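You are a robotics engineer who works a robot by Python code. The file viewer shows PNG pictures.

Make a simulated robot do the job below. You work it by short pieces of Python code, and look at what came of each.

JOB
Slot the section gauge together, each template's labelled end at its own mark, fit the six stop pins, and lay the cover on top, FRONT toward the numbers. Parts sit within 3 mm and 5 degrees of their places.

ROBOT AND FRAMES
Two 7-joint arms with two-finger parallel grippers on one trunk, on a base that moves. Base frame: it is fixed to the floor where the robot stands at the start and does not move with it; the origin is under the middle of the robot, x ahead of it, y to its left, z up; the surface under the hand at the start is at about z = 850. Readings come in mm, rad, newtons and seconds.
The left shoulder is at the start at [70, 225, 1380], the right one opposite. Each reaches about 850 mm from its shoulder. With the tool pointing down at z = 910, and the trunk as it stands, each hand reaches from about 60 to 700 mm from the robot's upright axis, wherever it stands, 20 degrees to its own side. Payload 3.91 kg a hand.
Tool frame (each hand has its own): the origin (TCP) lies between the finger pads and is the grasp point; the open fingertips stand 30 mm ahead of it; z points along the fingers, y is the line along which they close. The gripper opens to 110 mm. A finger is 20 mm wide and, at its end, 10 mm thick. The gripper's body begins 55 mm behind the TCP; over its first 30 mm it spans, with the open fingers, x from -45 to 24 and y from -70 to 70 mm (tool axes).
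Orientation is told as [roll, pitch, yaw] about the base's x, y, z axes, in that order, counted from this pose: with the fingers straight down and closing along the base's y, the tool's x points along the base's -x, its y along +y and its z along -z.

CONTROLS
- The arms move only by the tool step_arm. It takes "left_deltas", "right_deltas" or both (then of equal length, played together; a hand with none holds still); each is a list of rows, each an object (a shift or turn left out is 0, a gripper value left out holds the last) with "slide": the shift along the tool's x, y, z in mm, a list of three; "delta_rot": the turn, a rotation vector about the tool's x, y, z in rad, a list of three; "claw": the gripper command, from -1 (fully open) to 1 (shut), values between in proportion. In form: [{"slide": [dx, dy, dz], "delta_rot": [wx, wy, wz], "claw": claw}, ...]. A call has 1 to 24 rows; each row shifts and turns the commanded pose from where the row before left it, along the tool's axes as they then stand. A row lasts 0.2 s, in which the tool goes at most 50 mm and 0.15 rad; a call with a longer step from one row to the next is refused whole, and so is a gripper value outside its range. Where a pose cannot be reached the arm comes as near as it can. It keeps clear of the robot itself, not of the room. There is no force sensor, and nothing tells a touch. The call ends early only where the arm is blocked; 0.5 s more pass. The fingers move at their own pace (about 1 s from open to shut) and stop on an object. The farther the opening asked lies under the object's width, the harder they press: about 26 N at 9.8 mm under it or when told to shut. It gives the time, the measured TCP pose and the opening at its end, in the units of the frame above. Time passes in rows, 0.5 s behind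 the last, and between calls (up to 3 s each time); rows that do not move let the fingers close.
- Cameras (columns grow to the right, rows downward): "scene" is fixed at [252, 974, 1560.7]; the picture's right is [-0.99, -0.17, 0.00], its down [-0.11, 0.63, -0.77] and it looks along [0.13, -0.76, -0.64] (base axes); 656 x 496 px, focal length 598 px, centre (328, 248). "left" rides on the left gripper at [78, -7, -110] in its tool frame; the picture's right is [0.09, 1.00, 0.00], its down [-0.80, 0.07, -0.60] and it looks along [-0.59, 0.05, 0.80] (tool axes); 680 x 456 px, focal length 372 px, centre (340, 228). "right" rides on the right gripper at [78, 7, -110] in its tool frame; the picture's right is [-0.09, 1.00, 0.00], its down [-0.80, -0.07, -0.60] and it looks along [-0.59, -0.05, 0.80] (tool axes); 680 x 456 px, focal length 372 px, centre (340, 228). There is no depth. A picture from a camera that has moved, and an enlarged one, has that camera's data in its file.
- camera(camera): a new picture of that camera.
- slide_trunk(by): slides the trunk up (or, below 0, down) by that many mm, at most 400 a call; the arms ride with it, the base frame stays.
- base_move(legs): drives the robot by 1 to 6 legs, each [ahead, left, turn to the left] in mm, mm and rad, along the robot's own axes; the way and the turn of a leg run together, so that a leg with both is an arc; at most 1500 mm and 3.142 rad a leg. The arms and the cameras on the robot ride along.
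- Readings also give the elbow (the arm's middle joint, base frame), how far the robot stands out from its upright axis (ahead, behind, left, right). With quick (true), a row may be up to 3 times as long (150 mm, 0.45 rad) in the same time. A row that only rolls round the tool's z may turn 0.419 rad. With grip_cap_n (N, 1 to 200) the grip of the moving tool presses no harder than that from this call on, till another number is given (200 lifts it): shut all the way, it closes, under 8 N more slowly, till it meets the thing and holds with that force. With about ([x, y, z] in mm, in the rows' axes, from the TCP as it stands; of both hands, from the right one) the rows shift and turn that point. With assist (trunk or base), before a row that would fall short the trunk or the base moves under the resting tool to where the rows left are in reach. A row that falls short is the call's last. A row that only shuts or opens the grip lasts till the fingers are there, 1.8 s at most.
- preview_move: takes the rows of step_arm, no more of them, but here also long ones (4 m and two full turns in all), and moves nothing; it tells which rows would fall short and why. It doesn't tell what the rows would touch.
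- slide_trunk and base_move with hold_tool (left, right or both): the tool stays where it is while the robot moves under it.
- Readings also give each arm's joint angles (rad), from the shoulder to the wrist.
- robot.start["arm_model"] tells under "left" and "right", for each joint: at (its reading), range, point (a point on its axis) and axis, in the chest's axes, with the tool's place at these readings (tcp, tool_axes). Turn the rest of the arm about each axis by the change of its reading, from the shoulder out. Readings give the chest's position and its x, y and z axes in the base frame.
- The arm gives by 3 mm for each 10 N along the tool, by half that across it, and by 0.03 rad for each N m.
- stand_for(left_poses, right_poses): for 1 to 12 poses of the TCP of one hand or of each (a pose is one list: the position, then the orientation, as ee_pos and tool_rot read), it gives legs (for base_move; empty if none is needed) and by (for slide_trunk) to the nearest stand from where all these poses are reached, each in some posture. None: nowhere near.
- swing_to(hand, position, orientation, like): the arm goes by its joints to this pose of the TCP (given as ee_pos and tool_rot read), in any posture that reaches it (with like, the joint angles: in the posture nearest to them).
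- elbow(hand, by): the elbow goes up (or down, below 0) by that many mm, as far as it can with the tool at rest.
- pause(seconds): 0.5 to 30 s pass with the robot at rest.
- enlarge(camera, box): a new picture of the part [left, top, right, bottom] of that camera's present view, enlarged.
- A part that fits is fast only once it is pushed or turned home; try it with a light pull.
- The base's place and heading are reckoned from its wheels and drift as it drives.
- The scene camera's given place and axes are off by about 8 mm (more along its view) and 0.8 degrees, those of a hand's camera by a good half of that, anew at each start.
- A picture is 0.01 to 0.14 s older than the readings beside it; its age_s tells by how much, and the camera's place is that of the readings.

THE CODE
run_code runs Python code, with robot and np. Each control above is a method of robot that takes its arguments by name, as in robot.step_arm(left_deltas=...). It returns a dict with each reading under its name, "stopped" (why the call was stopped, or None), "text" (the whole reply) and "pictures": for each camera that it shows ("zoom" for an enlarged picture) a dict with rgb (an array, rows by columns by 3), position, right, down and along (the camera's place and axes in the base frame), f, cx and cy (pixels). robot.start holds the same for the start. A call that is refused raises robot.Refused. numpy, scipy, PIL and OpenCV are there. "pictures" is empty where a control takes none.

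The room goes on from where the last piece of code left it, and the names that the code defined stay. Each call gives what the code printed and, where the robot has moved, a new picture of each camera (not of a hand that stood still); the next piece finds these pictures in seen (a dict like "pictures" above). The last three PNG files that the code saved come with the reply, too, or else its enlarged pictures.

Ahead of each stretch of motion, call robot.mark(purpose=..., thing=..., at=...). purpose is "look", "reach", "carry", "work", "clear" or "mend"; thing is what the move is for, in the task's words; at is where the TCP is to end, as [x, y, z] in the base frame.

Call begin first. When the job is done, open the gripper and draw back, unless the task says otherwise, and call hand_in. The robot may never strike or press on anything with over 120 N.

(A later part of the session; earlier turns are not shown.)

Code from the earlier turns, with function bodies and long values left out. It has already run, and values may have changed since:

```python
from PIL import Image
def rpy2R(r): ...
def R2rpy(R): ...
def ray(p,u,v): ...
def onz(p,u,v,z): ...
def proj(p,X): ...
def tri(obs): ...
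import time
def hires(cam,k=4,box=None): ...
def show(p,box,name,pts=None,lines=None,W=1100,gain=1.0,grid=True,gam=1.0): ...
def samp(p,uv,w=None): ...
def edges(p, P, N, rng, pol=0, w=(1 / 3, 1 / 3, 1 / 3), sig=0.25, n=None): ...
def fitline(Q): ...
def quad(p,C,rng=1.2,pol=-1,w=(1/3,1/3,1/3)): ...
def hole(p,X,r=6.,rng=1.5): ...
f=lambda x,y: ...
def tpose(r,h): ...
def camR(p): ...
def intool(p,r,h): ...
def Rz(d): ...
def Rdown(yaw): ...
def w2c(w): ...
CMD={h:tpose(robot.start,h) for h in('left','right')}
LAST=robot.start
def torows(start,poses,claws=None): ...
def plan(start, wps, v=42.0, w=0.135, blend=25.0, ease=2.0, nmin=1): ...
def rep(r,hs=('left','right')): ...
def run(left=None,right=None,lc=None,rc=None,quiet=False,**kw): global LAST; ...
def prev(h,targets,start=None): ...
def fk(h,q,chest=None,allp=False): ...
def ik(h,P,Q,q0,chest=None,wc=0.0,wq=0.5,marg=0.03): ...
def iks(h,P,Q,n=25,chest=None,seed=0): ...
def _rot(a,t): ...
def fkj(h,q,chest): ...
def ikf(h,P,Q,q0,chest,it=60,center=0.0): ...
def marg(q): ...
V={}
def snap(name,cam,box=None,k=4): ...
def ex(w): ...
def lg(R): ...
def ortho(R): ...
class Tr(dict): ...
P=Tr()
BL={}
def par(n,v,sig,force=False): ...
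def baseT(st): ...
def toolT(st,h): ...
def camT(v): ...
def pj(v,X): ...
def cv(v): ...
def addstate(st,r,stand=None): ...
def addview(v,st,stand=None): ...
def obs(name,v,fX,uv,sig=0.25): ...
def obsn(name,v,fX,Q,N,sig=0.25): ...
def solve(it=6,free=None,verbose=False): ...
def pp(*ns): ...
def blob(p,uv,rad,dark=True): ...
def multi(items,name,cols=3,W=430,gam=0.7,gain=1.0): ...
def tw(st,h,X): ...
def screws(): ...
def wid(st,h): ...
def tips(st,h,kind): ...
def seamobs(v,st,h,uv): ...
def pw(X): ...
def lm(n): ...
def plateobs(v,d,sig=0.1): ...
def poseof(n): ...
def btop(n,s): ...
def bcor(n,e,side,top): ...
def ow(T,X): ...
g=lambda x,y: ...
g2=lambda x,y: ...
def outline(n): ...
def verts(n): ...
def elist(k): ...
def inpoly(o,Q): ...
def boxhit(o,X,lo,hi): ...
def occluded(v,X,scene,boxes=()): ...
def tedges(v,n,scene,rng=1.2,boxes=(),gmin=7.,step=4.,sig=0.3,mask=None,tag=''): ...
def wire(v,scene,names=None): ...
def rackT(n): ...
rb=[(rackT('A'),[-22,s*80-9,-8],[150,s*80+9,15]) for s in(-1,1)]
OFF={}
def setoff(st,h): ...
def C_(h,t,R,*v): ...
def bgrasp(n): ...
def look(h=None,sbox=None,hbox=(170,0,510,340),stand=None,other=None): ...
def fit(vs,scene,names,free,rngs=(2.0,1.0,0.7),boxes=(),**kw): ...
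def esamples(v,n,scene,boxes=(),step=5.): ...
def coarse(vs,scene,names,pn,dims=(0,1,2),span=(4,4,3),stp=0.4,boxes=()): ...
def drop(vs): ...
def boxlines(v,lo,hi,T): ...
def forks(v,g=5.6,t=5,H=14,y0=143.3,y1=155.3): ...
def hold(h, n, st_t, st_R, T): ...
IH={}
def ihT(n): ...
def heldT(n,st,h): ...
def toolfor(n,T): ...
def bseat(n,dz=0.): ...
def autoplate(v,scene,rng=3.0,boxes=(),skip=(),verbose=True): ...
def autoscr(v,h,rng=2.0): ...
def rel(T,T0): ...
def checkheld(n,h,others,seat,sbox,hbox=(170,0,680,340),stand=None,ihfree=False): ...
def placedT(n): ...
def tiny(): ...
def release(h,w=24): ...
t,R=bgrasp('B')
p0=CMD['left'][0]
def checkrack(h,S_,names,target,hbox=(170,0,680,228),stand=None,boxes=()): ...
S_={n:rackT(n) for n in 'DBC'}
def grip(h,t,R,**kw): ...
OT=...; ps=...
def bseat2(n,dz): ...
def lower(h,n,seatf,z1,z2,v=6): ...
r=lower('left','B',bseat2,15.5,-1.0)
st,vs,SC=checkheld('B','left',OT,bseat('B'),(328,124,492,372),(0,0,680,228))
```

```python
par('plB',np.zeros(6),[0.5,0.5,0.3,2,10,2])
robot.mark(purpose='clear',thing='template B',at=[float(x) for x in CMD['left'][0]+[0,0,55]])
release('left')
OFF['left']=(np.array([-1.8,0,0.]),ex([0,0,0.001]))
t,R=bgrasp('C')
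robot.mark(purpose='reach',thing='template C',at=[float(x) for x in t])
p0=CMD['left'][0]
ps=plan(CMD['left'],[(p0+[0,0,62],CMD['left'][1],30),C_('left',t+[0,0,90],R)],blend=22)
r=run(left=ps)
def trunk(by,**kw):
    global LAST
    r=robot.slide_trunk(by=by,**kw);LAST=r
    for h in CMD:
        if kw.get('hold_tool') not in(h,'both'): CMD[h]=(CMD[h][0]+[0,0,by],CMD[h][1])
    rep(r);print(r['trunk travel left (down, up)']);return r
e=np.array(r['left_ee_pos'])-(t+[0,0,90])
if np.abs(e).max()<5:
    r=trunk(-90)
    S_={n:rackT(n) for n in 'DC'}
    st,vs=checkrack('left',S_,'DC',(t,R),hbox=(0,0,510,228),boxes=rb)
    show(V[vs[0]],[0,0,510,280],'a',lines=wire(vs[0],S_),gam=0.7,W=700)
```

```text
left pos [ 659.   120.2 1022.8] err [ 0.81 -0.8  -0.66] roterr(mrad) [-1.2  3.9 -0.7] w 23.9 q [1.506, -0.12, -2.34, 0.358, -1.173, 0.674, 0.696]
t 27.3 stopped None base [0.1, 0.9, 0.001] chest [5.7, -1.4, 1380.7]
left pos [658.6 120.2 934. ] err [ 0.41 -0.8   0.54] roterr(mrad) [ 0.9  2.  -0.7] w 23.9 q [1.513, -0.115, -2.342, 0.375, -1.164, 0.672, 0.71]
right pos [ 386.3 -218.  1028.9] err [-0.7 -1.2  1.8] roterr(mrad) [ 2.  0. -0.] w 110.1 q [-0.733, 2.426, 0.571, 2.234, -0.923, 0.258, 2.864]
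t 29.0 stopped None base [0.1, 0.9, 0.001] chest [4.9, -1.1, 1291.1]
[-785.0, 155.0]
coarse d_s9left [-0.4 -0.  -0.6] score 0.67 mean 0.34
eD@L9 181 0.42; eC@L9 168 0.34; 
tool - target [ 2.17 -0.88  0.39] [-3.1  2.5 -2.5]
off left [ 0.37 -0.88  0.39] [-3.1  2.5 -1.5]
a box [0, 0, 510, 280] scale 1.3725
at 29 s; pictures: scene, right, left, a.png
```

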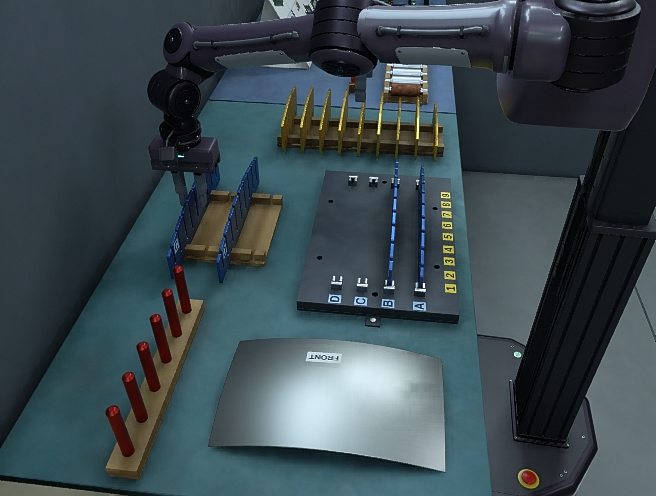

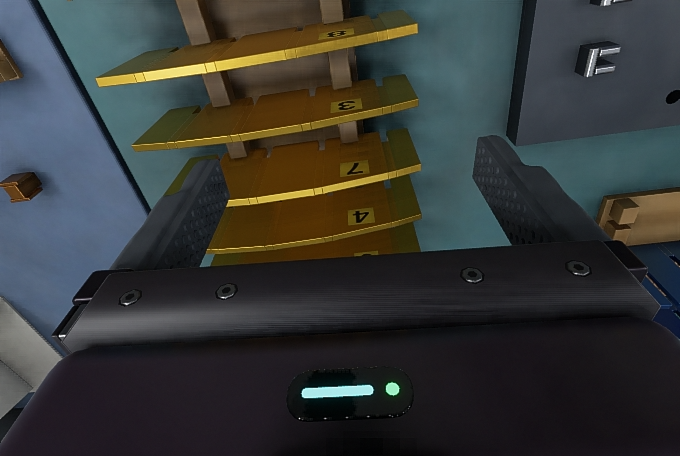

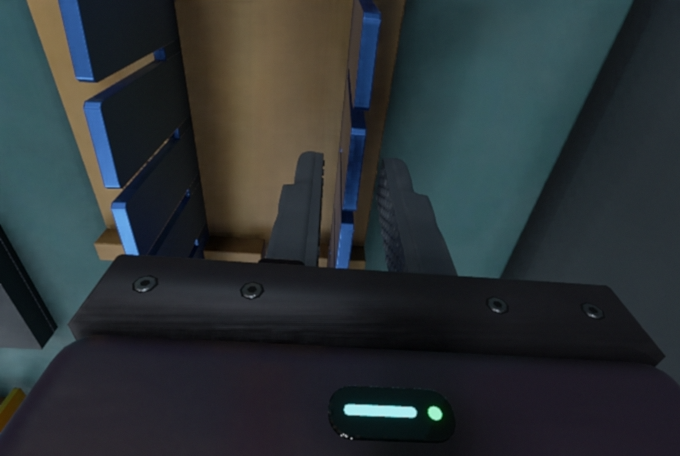

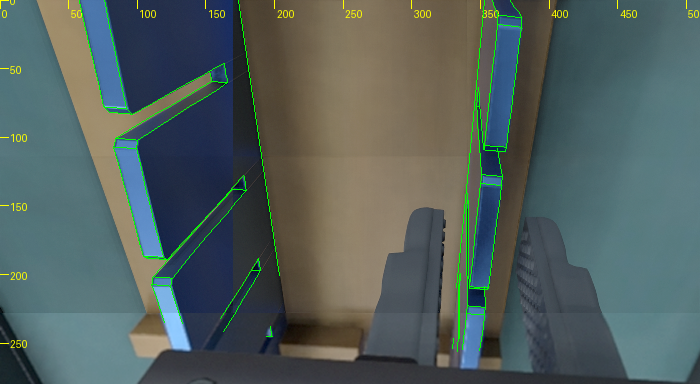

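```python
snap('R9','right',[0,0,680,228]);addview('R9',st)
r=grip('left',t,R)
hold('left','C',t,R,poseof('rkC'))
if 2.5<r['left_width']<7:
    robot.mark(purpose='carry',thing='template C',at=[float(x) for x in toolfor('C',bseat('C'))[0]])
    r=trunk(97)
    mid=C_('left',t+[-127,-6,97],R)
    OFF['left']=(np.array([-2.6,-1.5,1.0]),ex([0.0,0.002,0.001]))
    th,Rh=toolfor('C',bseat2('C',18.))
    ps=plan(CMD['left'],[mid,C_('left',th+[0,0,28],Rh),C_('left',th,Rh,15)],blend=22)
    r=run(left=ps)
    OT={'A':placedT('A'),'B':placedT('B'),'D':rackT('D')}
    st,vs,SC=checkheld('C','left',OT,bseat('C'),(300,124,464,372),(0,0,680,340),ihfree=True)
    multi([(vs[0],[100,0,600,300],dict(lines=wire(vs[0],SC,'ABC'))),(vs[1],[345,230,440,305],dict(lines=wire(vs[1],SC,'ABC')))],'a',cols=2,W=600)
```

```text
left pos [655.9 120.8 933.5] err [-0.13 -1.08  0.42] roterr(mrad) [ 0.  -0.3  2.8] w 4.8 q [1.518, -0.089, -2.283, 0.41, -1.183, 0.607, 0.702]
t 30.2 stopped None base [0.1, 0.9, 0.001] chest [5.2, -0.8, 1291.1]
left pos [ 656.8  119.9 1028.1] err [ 0.77 -1.98 -1.98] roterr(mrad) [0.9 1.7 2.8] w 4.8 q [1.518, -0.089, -2.269, 0.407, -1.196, 0.595, 0.691]
right pos [ 387.7 -218.3 1124.3] err [ 0.7 -1.5  0.2] roterr(mrad) [ 2.  1. -0.] w 110.1 q [-0.728, 2.431, 0.567, 2.234, -0.918, 0.262, 2.866]
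t 31.9 stopped None base [0.1, 0.9, 0.001] chest [8.6, -1.6, 1386.7]
[-882.0, 58.0]
left pos [330.9 104.4 964.2] err [-3.75 -0.7  -0.21] roterr(mrad) [-4.4  3.5  0.2] w 4.8 q [1.395, 0.581, -1.963, 2.026, -1.18, -0.342, 1.457]
t 34.7 stopped None base [0.1, 0.9, 0.001] chest [5.5, -0.6, 1387.0]
S10 screws [0, 1, 2, 3] [0.16 0.22] [82, 88, 90, 84]
L10 plate marks ['m4'] [-0.02 -0.02]
coarse ihC [-0.6 -0.  -0.6] score 0.63 mean 0.51
eC@L10 99 0.30; eC@S10 209 0.39; 
C rel seat (array([-1.92,  0.83, 17.22]), array([-2.8,  4. , -2.7])) ih [-0.58 -0.16 -0.17  1.93  2.61  1.94]
off left [-4.28  0.04  0.05] [-5.5  3.8  0.2]
_t box [100, 0, 600, 300] scale 1.2
_t box [345, 230, 440, 305] scale 6.3158
cell 604 477
at 35 s; pictures: scene, right, left, a.png
```

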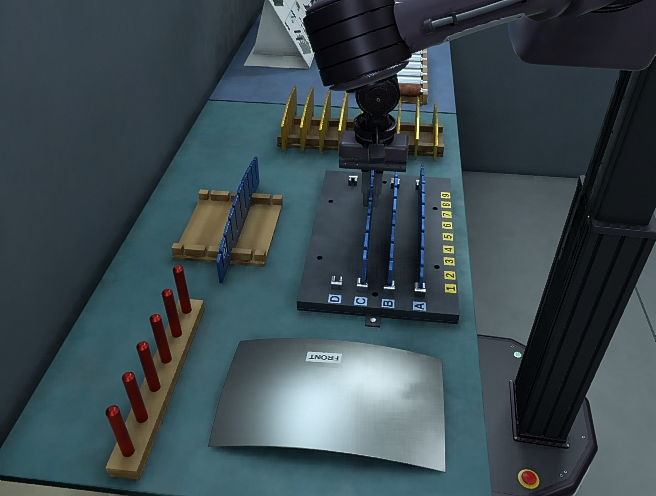

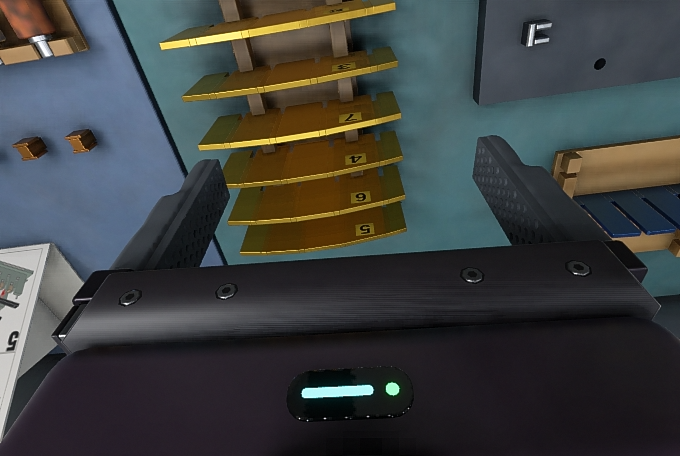

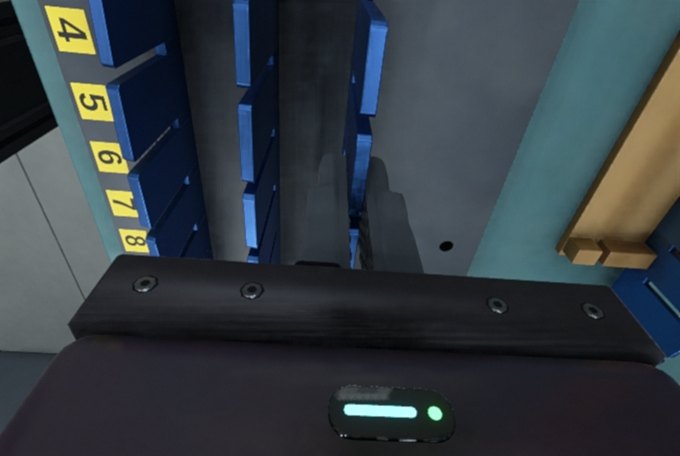

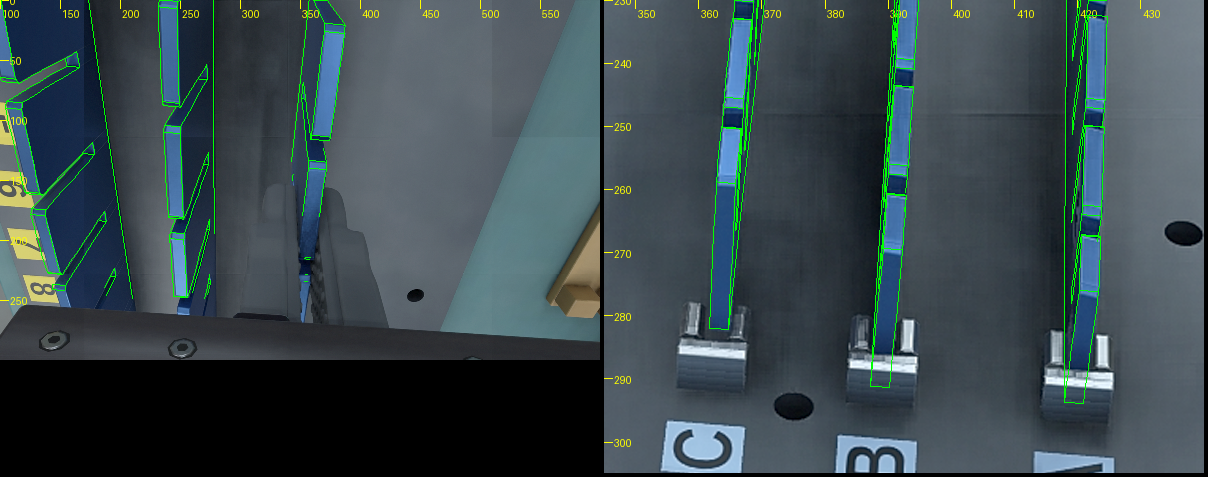

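```python
fk_boxes=[((lambda:(pw([0,0,0])[0],ex([0,0,P['plate'][3]*1e-3]))),[x-9,min(s*143,s*162),0],[x+9,max(s*143,s*162),14.5]) for x in P['mt'] for s in(-1,1)]
fit(vs,SC,'ABC',['d_'+st+'left','ihC','plA','plB'],rngs=(1.0,0.7),boxes=fk_boxes)
print(rel(SC['C'](),bseat('C')));pp('plA','plB');setoff(st,'left')
r=lower('left','C',bseat2,15.5,-1.0)
st,vs,SC=checkheld('C','left',OT,bseat('C'),(300,124,464,372),(0,0,680,228))
multi([(vs[1],[345,265,440,305])],'a',W=600)
```

```text
eC@L10 99 0.37; eC@S10 203 0.45; eA@L10 167 0.38; eB@L10 178 0.56; eA@S10 361 0.55; eB@S10 396 0.49; 
(array([-2.25,  0.  , 16.59]), array([-2.8,  5. , -5.1]))
plA [ 0.    0.24 -0.37  1.16  0.69 -0.22] +- [0.04 0.09 0.09 0.68 0.77 0.29]
plB [-0.38 -0.4  -0.62  0.51  4.66 -2.11] +- [0.05 0.12 0.11 0.96 0.76 0.27]
off left [-4.54 -0.9  -0.83] [-3.8  6.1 -4.3]
left pos [332.8 104.9 954.2] err [-3.71 -0.29  7.38] roterr(mrad) [-15.9  -2.1   4.2] w 4.9 q [1.37, 0.581, -1.97, 1.997, -1.148, -0.367, 1.431]
t 35.9 stopped None base [0.1, 1.0, 0.001] chest [3.5, 0.2, 1386.6]
S11 screws [0, 1, 2, 3] [0.34 0.34] [88, 88, 88, 88]
L11 plate marks [] 
eC@L11 75 0.63; eC@S11 257 0.46; 
C rel seat (array([2.31, 2.19, 8.  ]), array([-13.6, -14.9,  14. ])) ih [-0.63 -0.01 -0.41  0.76  0.84 -0.27]
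off left [-3.56  2.19  8.15] [-16.6  -9.5   9.6]
_t box [345, 265, 440, 305] scale 6.3158
cell 604 256
at 36 s; pictures: scene, left, a.png
```

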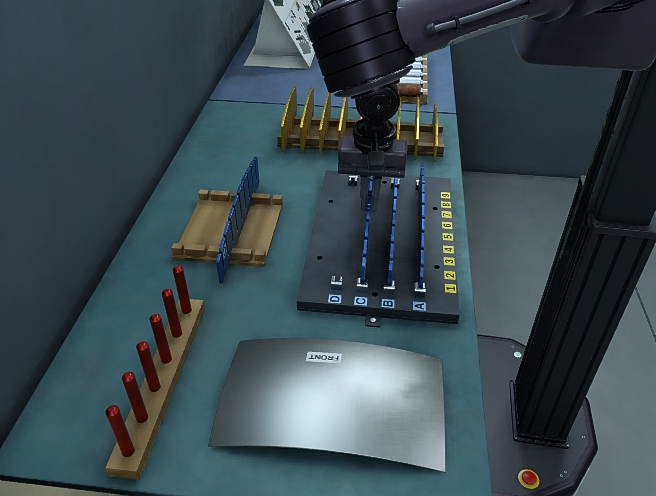

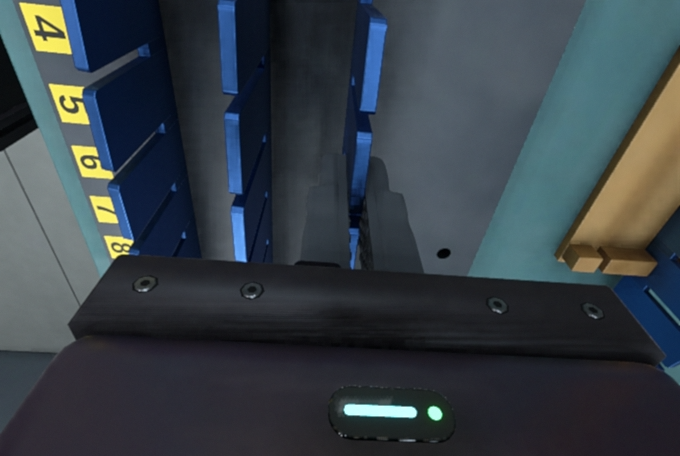

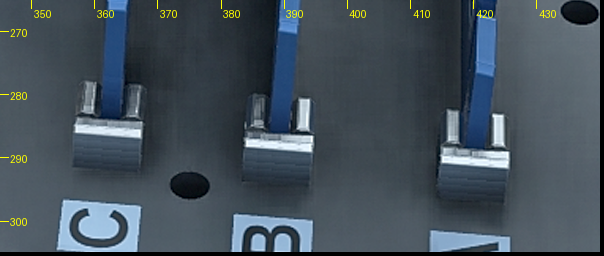

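```python
snap('R11','right',[510,0,680,114]);addview('R11',st)
multi([('R11',[500,0,680,100]),(vs[1],[345,150,440,230],dict(lines=wire(vs[1],SC,'C'))),(vs[1],[345,225,420,305],dict(lines=wire(vs[1],SC,'C'))),(vs[0],[150,0,480,280],dict(lines=wire(vs[0],SC,'ABC')))],'a',cols=2,W=700)
```

```text
_t box [500, 0, 680, 100] scale 3.8889
_t box [345, 150, 440, 230] scale 7.3684
_t box [345, 225, 420, 305] scale 8.75
_t box [150, 0, 480, 280] scale 2.1212
cell 704 704
at 36 s; pictures: a.png
```

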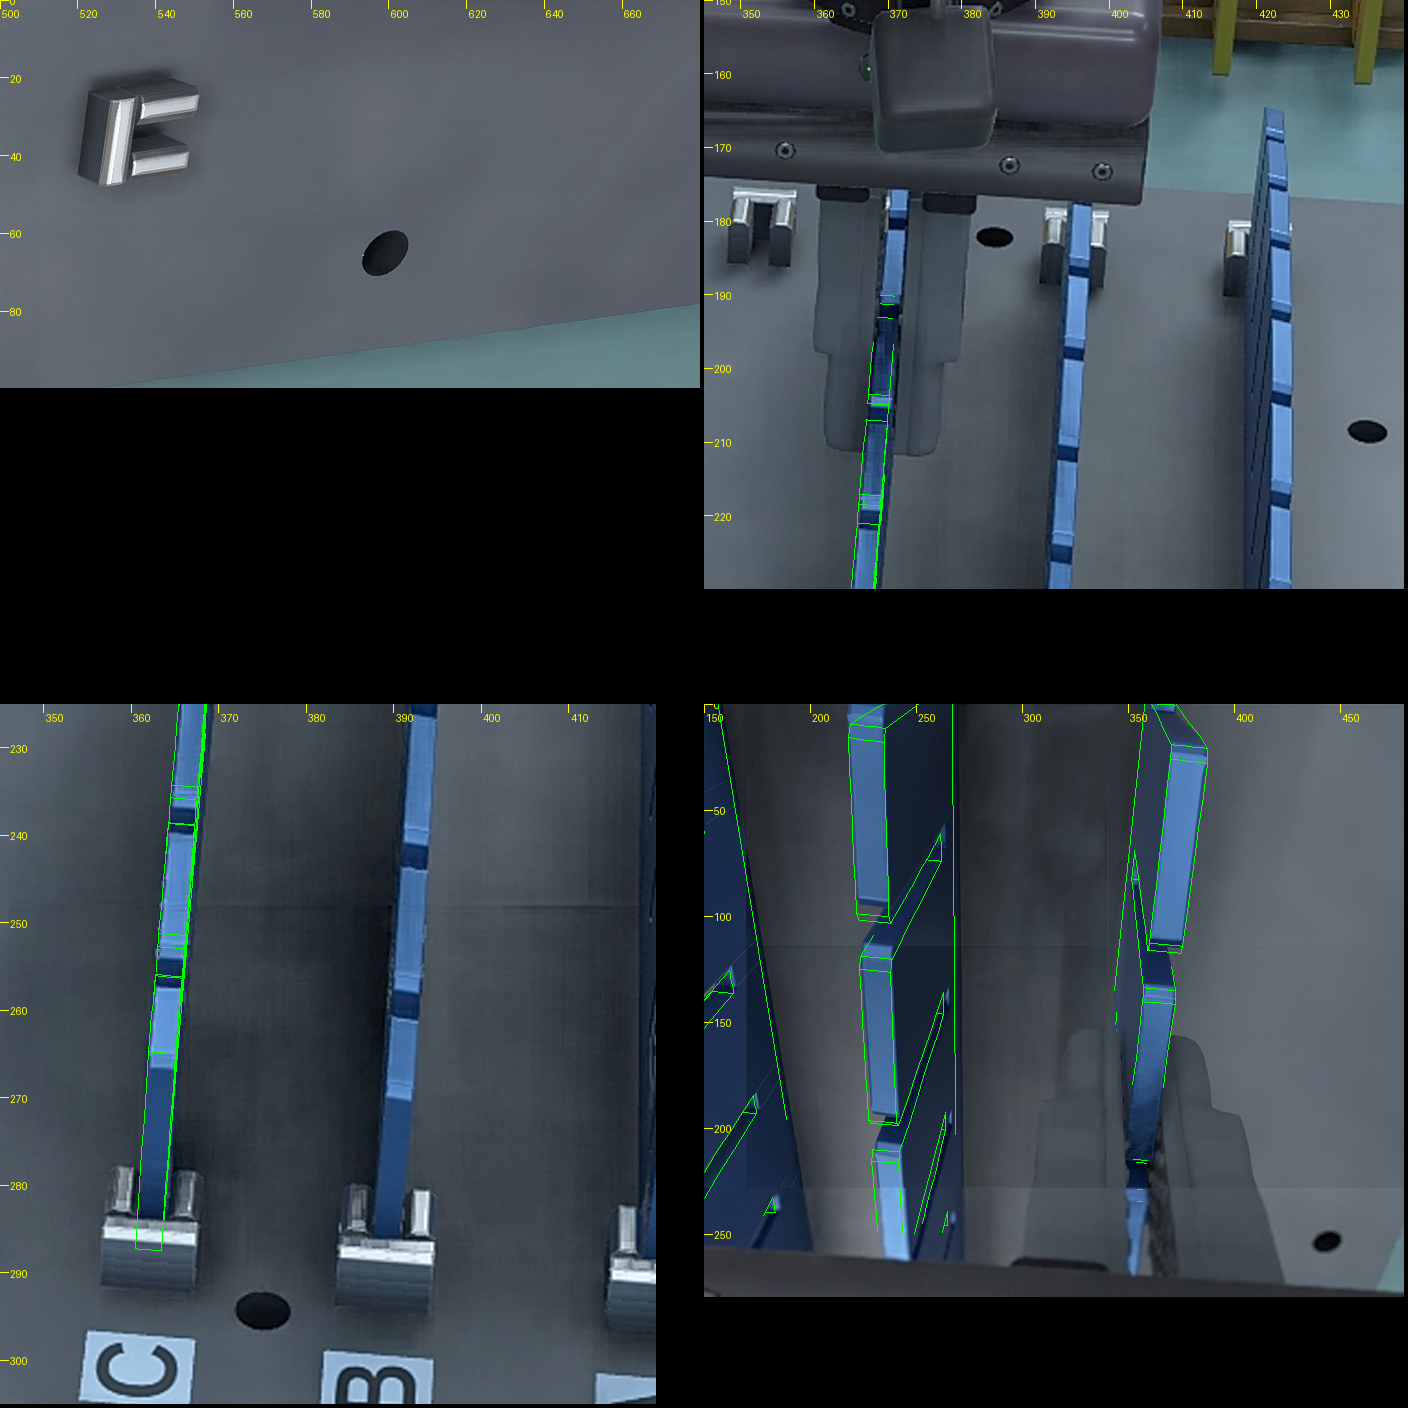

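```python
drop(vs);fr=['d_'+st+'left'];P['d_'+st+'left'][:]=0;solve(4,free=fr)
SCo=dict(OT)
coarse(vs[:1],SC,'AB','d_'+st+'left',span=(2,3,3),stp=0.25)
fit(vs[:1],SC,'AB',fr,boxes=fk_boxes)
c,X,r_,e=hole(cv(vs[0]),pw(lm('hBR'))[0],5.05,3.0);print(X-pw(lm('hBR'))[0],r_,e);plateobs(vs[0],{'hBR':c},0.15);solve(3,free=fr)
print(BL['scrleft@'+vs[1]][0](),BL['plate@'+vs[0]][0]());setoff(st,'left')
IH['C2']=ihT('C');par('ihC2',np.zeros(6),[2,0.3,2,3,40,3],force=True)
SC['C']=lambda st=st:heldT('C2',st,'left')
coarse(vs,SC,'C','ihC2',dims=(0,2,4),span=(2,2,40),stp=0.5)
fit(vs,SC,'C',fr+['ihC2'],boxes=fk_boxes)
pp('ihC2');print(rel(SC['C'](),bseat('C')))
for s in(-155,155): print('end',s,rel((ow(SC['C'](),[0,s,0])[0],np.eye(3)),bseat('C'))[0])
multi([(vs[1],[345,175,420,305],dict(lines=wire(vs[1],SC,'C'))),(vs[0],[150,0,480,280],dict(lines=wire(vs[0],SC,'ABC')))],'a',cols=2,W=700)
```

```text
coarse d_s11left [-0.5 -1.5 -1.5] score 0.60 mean 0.32
eA@L11 165 0.55; eB@L11 184 0.69; 
[-1.29  0.1   0.  ] 4.683822550882978 0.1189117010411409
[-0.03  0.75  0.18  1.24  1.96  0.36  2.23  0.25] [11.    0.99]
off left [-4.29 -1.12  6.33] [-15.5  -0.7  -0.1]
coarse ihC2 [ -2.   0. -31.] score 0.69 mean 0.61
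eA@L11 165 0.48; eB@L11 184 0.72; eC@L11 98 0.39; eC@S11 223 0.51; 
ihC2 [ -1.97   0.03  -0.07  -0.56 -30.33  -0.36] +- [0.09 0.05 0.16 0.71 1.46 0.59]
(array([ 0.81, -2.89,  6.38]), array([-42.5,  -6.8,   4.4]))
end -155 [   1.47 -157.75   12.96]
end 155 [  0.14 151.97  -0.21]
_t box [345, 175, 420, 305] scale 5.3846
_t box [150, 0, 480, 280] scale 2.1212
cell 704 704
at 36 s; pictures: a.png
```

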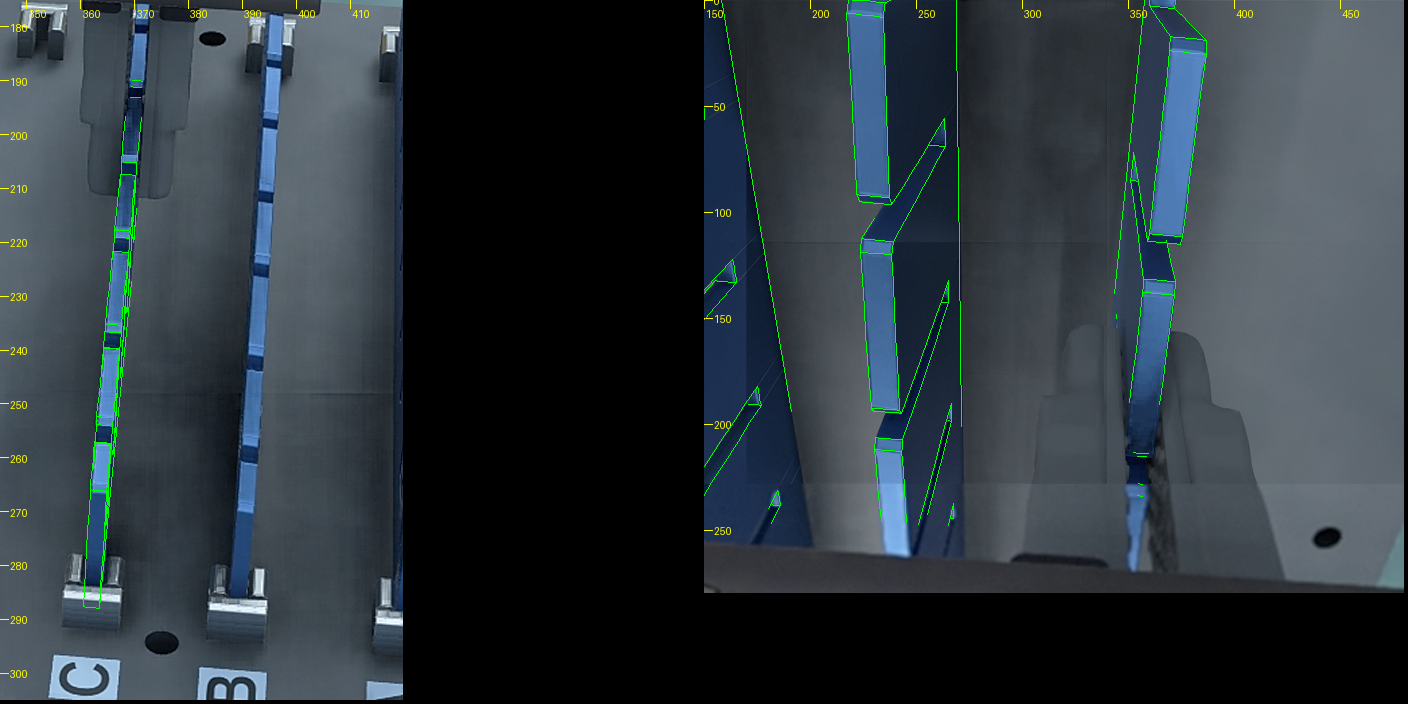

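```python
del BL['plate@'+vs[0]]
def scn(st,held,placed,rack):
    d={n:placedT(n) for n in placed};d.update({n:rackT(n) for n in rack})
    if held: d[held[0]]=lambda:heldT(held,st,'left')
    return d
HIST=[(['L2'],scn('s2',None,'','ADBC'),'ADBC',rb),(['L3','S3'],scn('s3','A','','DBC'),'A',fk_boxes),(['L4','S4'],scn('s4','A','','DBC'),'A',fk_boxes),
(['L6'],scn('s6',None,'A','DBC'),'DBC',rb),(['L7','S7'],scn('s7','B','A','DC'),'AB',fk_boxes),(['L8','S8'],scn('s8','B','A','DC'),'AB',fk_boxes),(['L9'],scn('s9',None,'AB','DC'),'DC',rb),
(['L10','S10'],scn('s10','C','AB','D'),'ABC',fk_boxes),(['L11','S11'],scn('s11','C2','AB','D'),'ABC',fk_boxes)]
drop(['L5','S5'])
t0=time.time()
for rng in(1.2,0.7):
    for vv,S_,ns,bx in HIST:
        for v in vv:
            for n in ns: tedges(v,n,S_,rng*(0.6 if v[0]=='S' else 1.3),bx,sig=0.25 if v[0]=='S' else 0.5)
    solve(4)
print(time.time()-t0)
for k in BL:
    if k[0] in'eps': r_=BL[k][0]();print(k,len(r_),'%.2f'%np.median(np.abs(r_)),end='; ')
print()
pp('cs','m_left','plate','hol','mt','ms','bsh','bso','plA','plB','ihA','ihB','ihC','ihC2','scr','tipc')
print('C at s10',rel(heldT('C','s10','left'),bseat('C')));print('C now',rel(SC['C'](),bseat('C')))
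for s in(-155,155): print('end',s,rel((ow(SC['C'](),[0,s,0])[0],np.eye(3)),bseat('C'))[0])
setoff(st,'left');tiny()
```

```text
22.09727382659912
scr@L0 8 0.55; scr@R0 8 0.10; scr@S1 8 0.58; seam@L1 2 1.35; seam@R0 2 1.07; plate@S0 38 0.24; plate@L1 2 0.58; plate@R0 2 0.08; plate@R1 2 0.06; eA@S0 442 0.20; eD@S0 499 0.22; eB@S0 503 0.24; eC@S0 495 0.23; eA@L0 545 0.20; eD@L0 459 0.22; eB@L0 390 0.32; eC@L0 322 0.22; eA@L1 259 0.37; eD@L1 179 0.24; eB@L1 295 0.28; eC@L1 330 0.28; eA@L2 155 0.38; eD@L2 121 0.22; eB@L2 188 0.38; eC@L2 52 0.29; plate@L3 10 0.13; scrleft@S3 8 0.35; eA@L3 95 0.42; eA@S3 215 0.34; plate@L4 10 0.21; scrleft@S4 8 0.42; eA@L4 97 0.50; eA@S4 217 0.45; plate@L5 6 0.10; scrleft@S5 8 0.08; eD@L6 126 0.46; eB@L6 178 0.40; eC@L6 162 0.27; plate@L7 12 0.30; scrleft@S7 8 0.61; eB@L7 100 0.45; eB@S7 228 0.49; plate@L8 8 0.56; scrleft@S8 8 1.31; eB@L8 95 0.34; eB@S8 230 0.47; eD@L9 176 0.29; eC@L9 180 0.39; plate@L10 2 0.72; scrleft@S10 8 0.64; eC@L10 104 0.45; eC@S10 209 0.47; eA@L10 186 0.58; eB@L10 195 0.76; eA@S10 369 0.52; eB@S10 440 0.40; scrleft@S11 8 0.58; eA@L11 169 0.56; eB@L11 169 0.82; eC@L11 97 0.50; eC@S11 229 0.47; eA@L7 195 0.41; eA@S7 331 0.54; eA@L8 168 0.33; eA@S8 294 0.55; eA@S11 376 0.50; eB@S11 414 0.41; 
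cs [ 4.28 -4.98 -1.95  3.08  0.26  7.42] +- [0.74 1.33 1.12 0.53 0.42 0.69]
m_left [ 0.7  -6.17 -5.28 -6.72 -2.39 -5.66] +- [0.35 0.06 0.39 0.35 0.7  0.49]
plate [310.5  102.02 869.98  54.54] +- [0.32 0.4  0.44 0.73]
hol [101.62  85.18 164.88] +- [0.15 0.15 0.29]
mt [-72.11 -22.14  22.01  64.07] +- [0.16 0.13 0.14 0.16]
ms [ 136.03  104.16   68.18   36.1     0.04  -33.97  -68.01 -100.1  -132.18] +- [0.23 0.2  0.16 0.14 0.13 0.14 0.17 0.21 0.25]
bsh [310.16   4.8    5.57  19.82   1.51] +- [0.46 0.01 0.01 0.07 0.01]
bso [-0.33  1.54] +- [0.14 0.03]
plA [0.15 0.6  0.   1.05 0.24 0.95] +- [0.12 0.14 0.13 0.76 0.6  0.29]
plB [-0.49 -0.24 -0.8  -0.28  8.04 -2.02] +- [0.12 0.16 0.14 0.96 0.65 0.32]
ihA [-0.5  -0.21 -0.11  2.51 -1.62  0.19] +- [0.32 0.05 0.32 0.64 1.44 0.68]
ihB [ 0.6  -0.23 -0.09  1.9   2.24 -0.09] +- [0.32 0.06 0.32 0.6  1.42 0.65]
ihC [-0.59 -0.06 -0.32  0.43 -0.84 -0.64] +- [0.33 0.06 0.33 0.73 1.84 0.75]
ihC2 [ -1.92  -0.    -0.06  -1.03 -32.42  -1.43] +- [0.33 0.07 0.35 0.78 1.73 0.77]
scr [ 23.31 -63.02  25.24  45.98] +- [0.33 0.34 0.04 0.08]
tipc [ 9.91 30.54  0.55  3.49 -9.51] +- [0.33 0.35 0.14 0.06 0.37]
C at s10 (array([-2.25,  0.25, 16.82]), array([-4.3,  4.5, -4.9]))
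C now (array([ 0.83, -2.62,  6.63]), array([-43.9,  -7. ,   4.8]))
end -155 [   1.55 -157.47   13.44]
end 155 [  0.11 152.23  -0.18]
off left [-3.76 -1.08  6.61] [-15.   -0.5   0. ]
at 36 s; pictures: a.png
```

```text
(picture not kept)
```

```python
IH['Cb']=ihT('C2');par('ihCb',np.zeros(6),[0.8,0.3,0.6,2,10,2],force=True)
OFF['left']=(np.array([-3.9,-0.7,0.0]),ex([-0.003,0.002,-0.001]))
th,Rh=toolfor('Cb',bseat2('C',16.))
robot.mark(purpose='mend',thing='template C',at=[float(x) for x in th])
r=run(left=plan(CMD['left'],[C_('left',th,Rh,8)],ease=1))
def checkheld(n,h,others,seat,sbox,hbox=(170,0,680,340),stand=None,ihfree=False,key=None,refs='',ends=(-155,155),boxes=None,span=(3,3,3)):
    key=key or n;boxes=fk_boxes if boxes is None else boxes
    st,vs=look(h,sbox,hbox,stand)
    S_=dict(others);S_[n]=lambda st=st:heldT(key,st,h);fr=['d_'+st+h]
    if sbox is not None: autoscr(vs[1],h);solve(3,free=fr)
    if refs:
        coarse(vs[:1],S_,refs,'d_'+st+h,span=span,stp=0.3,boxes=boxes);fit(vs[:1],S_,refs,fr,boxes=boxes,rngs=(1.5,1.0))
    else:
        autoplate(vs[0],S_,5.0,verbose=False);solve(4,free=fr)
    autoplate(vs[0],S_,1.5);solve(4,free=fr)
    if ihfree: coarse(vs,S_,n,'ih'+key,dims=(0,2,4),span=(2,2,12),stp=0.4,boxes=boxes)
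    fit(vs,S_,n,fr+(['ih'+key] if ihfree else []),boxes=boxes)
    print(n,'rel seat',rel(S_[n](),seat),'ih',P['ih'+key]);setoff(st,h)
    print('ends',[rel((ow(S_[n](),[0,s,0])[0],np.eye(3)),seat)[0] for s in ends])
    return st,vs,S_
st,vs,SC=checkheld('C','left',OT,bseat('C'),(300,124,464,372),(0,0,510,340),ihfree=True,key='Cb',refs='AB')
multi([(vs[1],[345,175,420,305],dict(lines=wire(vs[1],SC,'C'))),(vs[0],[150,0,480,280],dict(lines=wire(vs[0],SC,'ABC')))],'a',cols=2,W=600)
```

```text
left pos [332.2 101.9 963.9] err [-4.2  -2.34  1.02] roterr(mrad) [2.1 2.7 6. ] w 4.8 q [1.391, 0.534, -1.955, 1.998, -1.23, -0.34, 1.503]
t 37.0 stopped None base [0.1, 0.8, 0.001] chest [6.2, -0.4, 1386.8]
S12 screws [0, 1, 2, 3] [0.04 0.34] [97, 86, 80, 90]
coarse d_s12left [-0.3 -0.6 -0.3] score 0.59 mean 0.30
eA@L12 192 0.73; eB@L12 196 0.80; 
L12 plate marks ['m4'] [-0.16  0.31]
coarse ihCb [ -0.8  -0.  -11.2] score 0.67 mean 0.61
eA@L12 192 0.69; eB@L12 196 0.78; eC@L12 103 0.53; eC@S12 222 0.51; 
C rel seat (array([-0.43, -1.7 , 15.85]), array([-4.2,  1.3,  1.9])) ih [-0.69 -0.02  0.2  -0.13 -9.38  1.  ]
off left [-4.11 -2.34  0.07] [2.1 3.7 1.9]
ends [array([  -0.14, -156.7 ,   16.5 ]), array([ -0.72, 153.3 ,  15.19])]
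_t box [345, 175, 420, 305] scale 4.6154
_t box [150, 0, 480, 280] scale 1.8182
cell 604 604
at 37 s; pictures: scene, left, a.png
```

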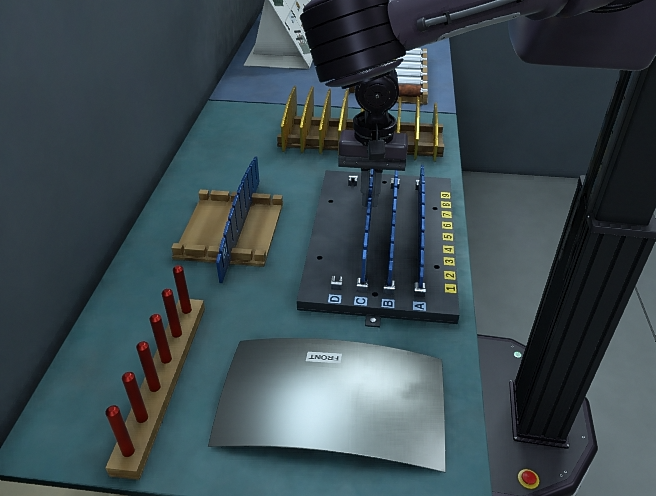

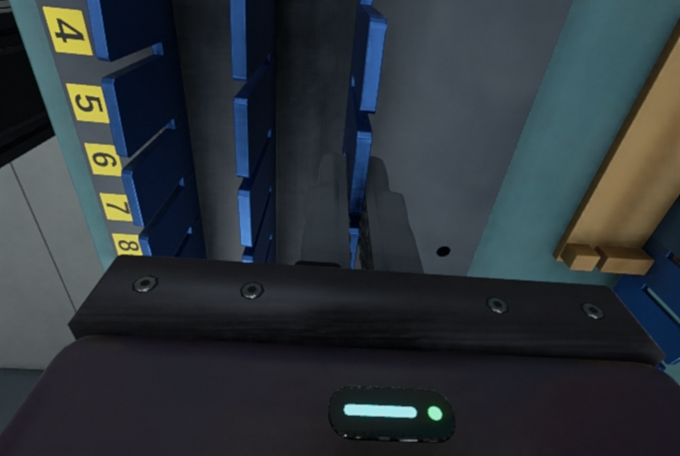

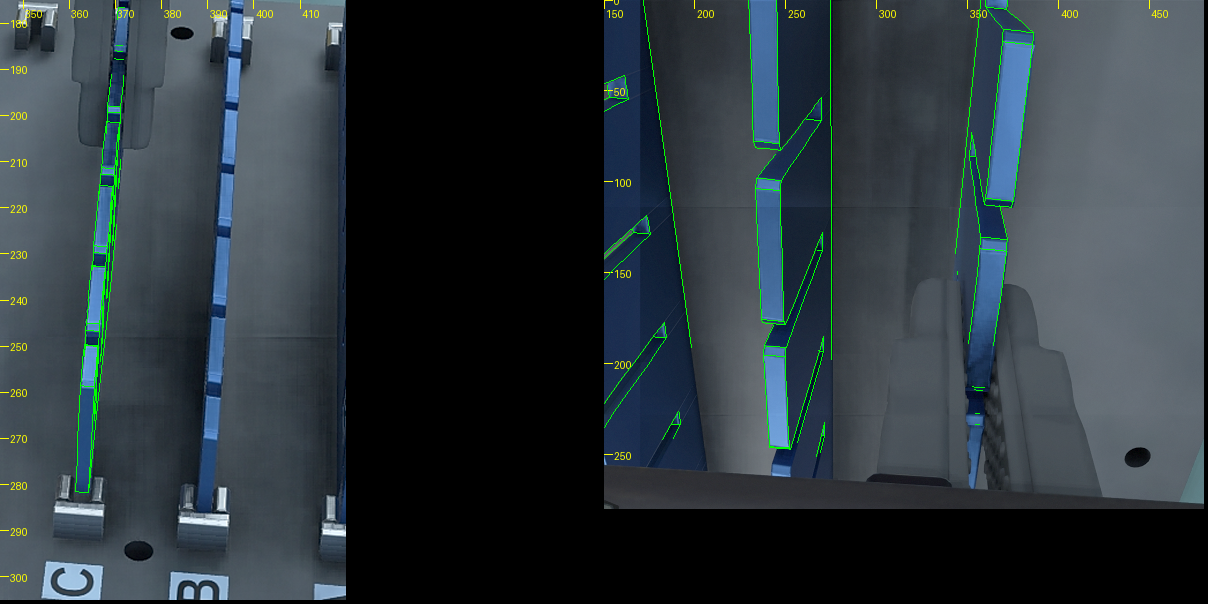

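```python
th,Rh=toolfor('Cb',bseat2('C',15.3))
Rc=toolT(st,'left')[1];dR=lg(Rh@Rc.T);dR[2]=0;Rh2=ex(dR)@Rc
r=run(left=[C_('left',th,Rh2)])
st,vs,SC=checkheld('C','left',OT,bseat('C'),(300,124,464,372),(0,0,510,340),key='Cb',refs='AB');tiny()
```

```text
left pos [332.5 105.4 964.2] err [-4.14 -0.44  1.87] roterr(mrad) [-2.   0.8  5.9] w 4.8 q [1.391, 0.541, -1.958, 2.002, -1.227, -0.342, 1.496]
t 37.6 stopped None base [0.1, 0.9, 0.001] chest [6.4, -0.2, 1386.8]
S13 screws [0, 1, 2, 3] [0.16 0.1 ] [98, 95, 96, 83]
coarse d_s13left [-0.3 -0.9 -1.2] score 0.60 mean 0.29
eA@L13 187 0.68; eB@L13 192 0.71; 
L13 plate marks ['m4'] [-0.41 -0.  ]
eA@L13 187 0.60; eB@L13 192 0.81; eC@L13 101 0.51; eC@S13 225 0.56; 
C rel seat (array([-0.08,  1.17, 15.74]), array([-2.2,  0.6,  2.3])) ih [-0.69 -0.02  0.2  -0.13 -9.38  1.  ]
off left [-4.21 -1.19  0.5 ] [-0.1  4.2  2.3]
ends [array([   0.27, -153.82,   16.08]), array([ -0.44, 156.17,  15.4 ])]
at 38 s; pictures: scene, a.png
```

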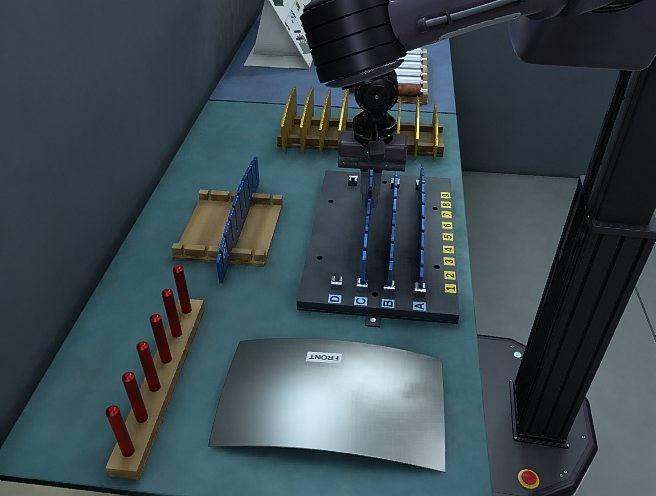

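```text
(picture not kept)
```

```python
def lowerby(h,d,dz,z1=0.,v=5):
    p,R=CMD[h];a=(p+np.array(d,float)+[0,0,-z1],R)
    return run(**{h:[a]+plan(a,[(p+np.array(d,float)+[0,0,-dz],R,v)],ease=1)})
r=lowerby('left',[0.1,-0.7,0],16.7,0.8)
st,vs,SC=checkheld('C','left',OT,bseat('C'),(300,124,464,372),(0,0,510,340),key='Cb',refs='AB')
multi([(vs[1],[345,175,420,305],dict(lines=wire(vs[1],SC,'C'))),(vs[0],[150,0,480,280],dict(lines=wire(vs[0],SC,'ABC')))],'a',cols=2,W=500)
```

```text
left pos [333.8 104.  955.2] err [-2.94 -1.14  9.57] roterr(mrad) [-13.   -0.8   6.8] w 4.8 q [1.381, 0.539, -1.977, 1.976, -1.185, -0.349, 1.466]
t 39.1 stopped None base [0.1, 1.0, 0.001] chest [3.3, -0.2, 1386.6]
S14 screws [0, 1, 2, 3] [0.04 0.64] [86, 91, 83, 102]
coarse d_s14left [-0.3 -1.2 -1.2] score 0.59 mean 0.29
eA@L14 175 0.71; eB@L14 181 0.78; 
L14 plate marks [] 
eA@L14 175 0.65; eB@L14 181 0.84; eC@L14 79 0.75; eC@S14 201 0.70; 
C rel seat (array([ 0.92, -0.79,  6.01]), array([-14.2,  -0.5,   3.5])) ih [-0.69 -0.02  0.2  -0.13 -9.38  1.  ]
off left [-3.34 -1.48  7.47] [-12.1   2.4   3.4]
ends [array([   1.46, -155.77,    8.21]), array([  0.38, 154.2 ,   3.81])]
_t box [345, 175, 420, 305] scale 3.8462
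_t box [150, 0, 480, 280] scale 1.5152
cell 504 504
at 39 s; pictures: scene, left, a.png
```

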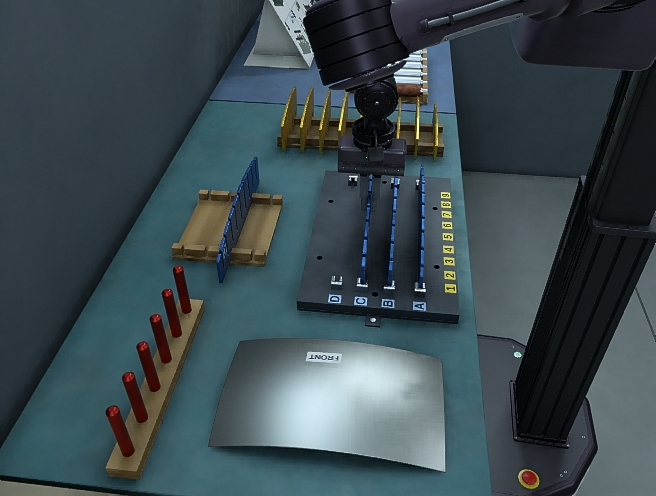

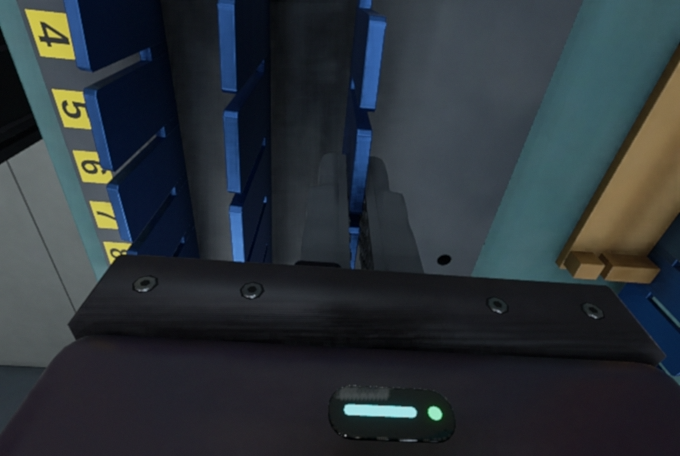

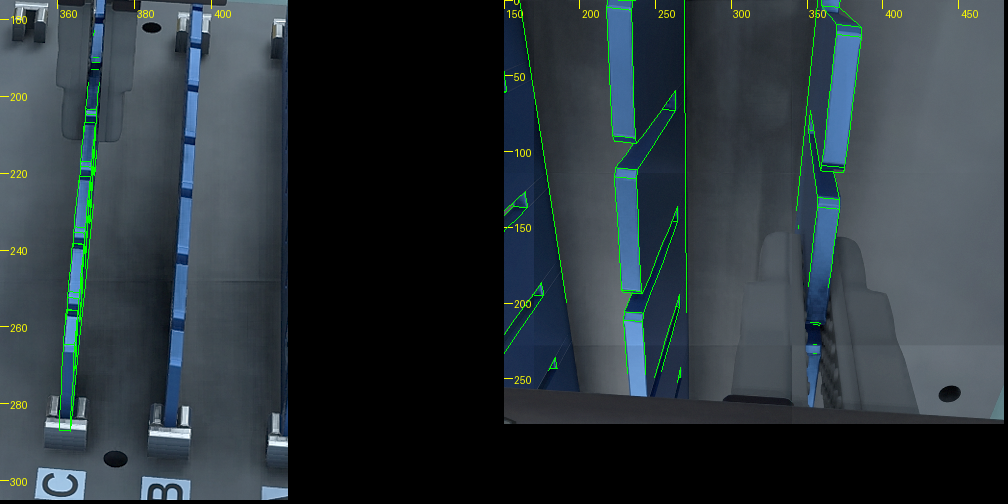

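```python
def refit_slip(n,key,newkey,h,st,vs,S_,refs,span=50):
    for v in vs: BL.pop('e'+n+'@'+v,None)
    fr=['d_'+st+h];solve(3,free=fr)
    IH[newkey]=ihT(key);par('ih'+newkey,np.zeros(6),[2,0.3,2,3,40,3],force=True)
    S_[n]=lambda st=st:heldT(newkey,st,h)
    coarse(vs,S_,n,'ih'+newkey,dims=(0,2,4),span=(3,2,span),stp=0.5,boxes=fk_boxes)
    fit(vs,S_,n,fr+['ih'+newkey],boxes=fk_boxes);pp('ih'+newkey);setoff(st,h)
refit_slip('C','Cb','Cc','left',st,vs,SC,'AB')
print(rel(SC['C'](),bseat('C')),[rel((ow(SC['C'](),[0,s,0])[0],np.eye(3)),bseat('C'))[0] for s in(-155,155)])
def forks(v,g=5.6,t=6,H=14,y0=143.5,y1=155.5):
    L=[]
    for x in P['mt']:
        for s in(-1,1):
            for e in(-1,1): L+=boxlines(v,[x+e*g/2,s*y0,0],[x+e*(g/2+t),s*y1,H-1.5],pw)
            L+=boxlines(v,[x-g/2-t,s*y1,0],[x+g/2+t,s*(y1+t),H-1.5],pw)
    return L
solve(2,free=['d_s9right'])
multi([('S0',[362,170,386,194],dict(lines=forks('S0'))),('S0',[350,272,374,296],dict(lines=forks('S0'))),('R0',[515,10,565,60],dict(lines=forks('R0'))),('R9',[565,30,630,95],dict(lines=forks('R9'))),('R9',[570,0,640,70]),(vs[1],[350,262,380,292],dict(lines=wire(vs[1],SC,'C')))],'a',W=480)
```

```text
coarse ihCc [ -2.   -0.5 -31. ] score 0.69 mean 0.60
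eA@L14 175 0.65; eB@L14 181 0.87; eC@L14 93 0.55; eC@S14 210 0.54; 
ihCc [ -1.8    0.    -0.24   0.28 -27.54  -1.07] +- [0.09 0.05 0.17 0.7  1.51 0.62]
off left [-3.31 -1.52  7.59] [-11.7   2.2   2.6]
(array([ 0.97, -2.6 ,  6.32]), array([-41.4,  -0.5,   3.8])) [array([   1.55, -157.47,   12.74]), array([  0.39, 152.26,  -0.1 ])]
_t box [362, 170, 386, 194] scale 20.0
_t box [350, 272, 374, 296] scale 20.0
_t box [515, 10, 565, 60] scale 9.6
_t box [565, 30, 630, 95] scale 7.3846
_t box [570, 0, 640, 70] scale 6.8571
_t box [350, 262, 380, 292] scale 16.0
cell 484 484
at 39 s; pictures: a.png
```

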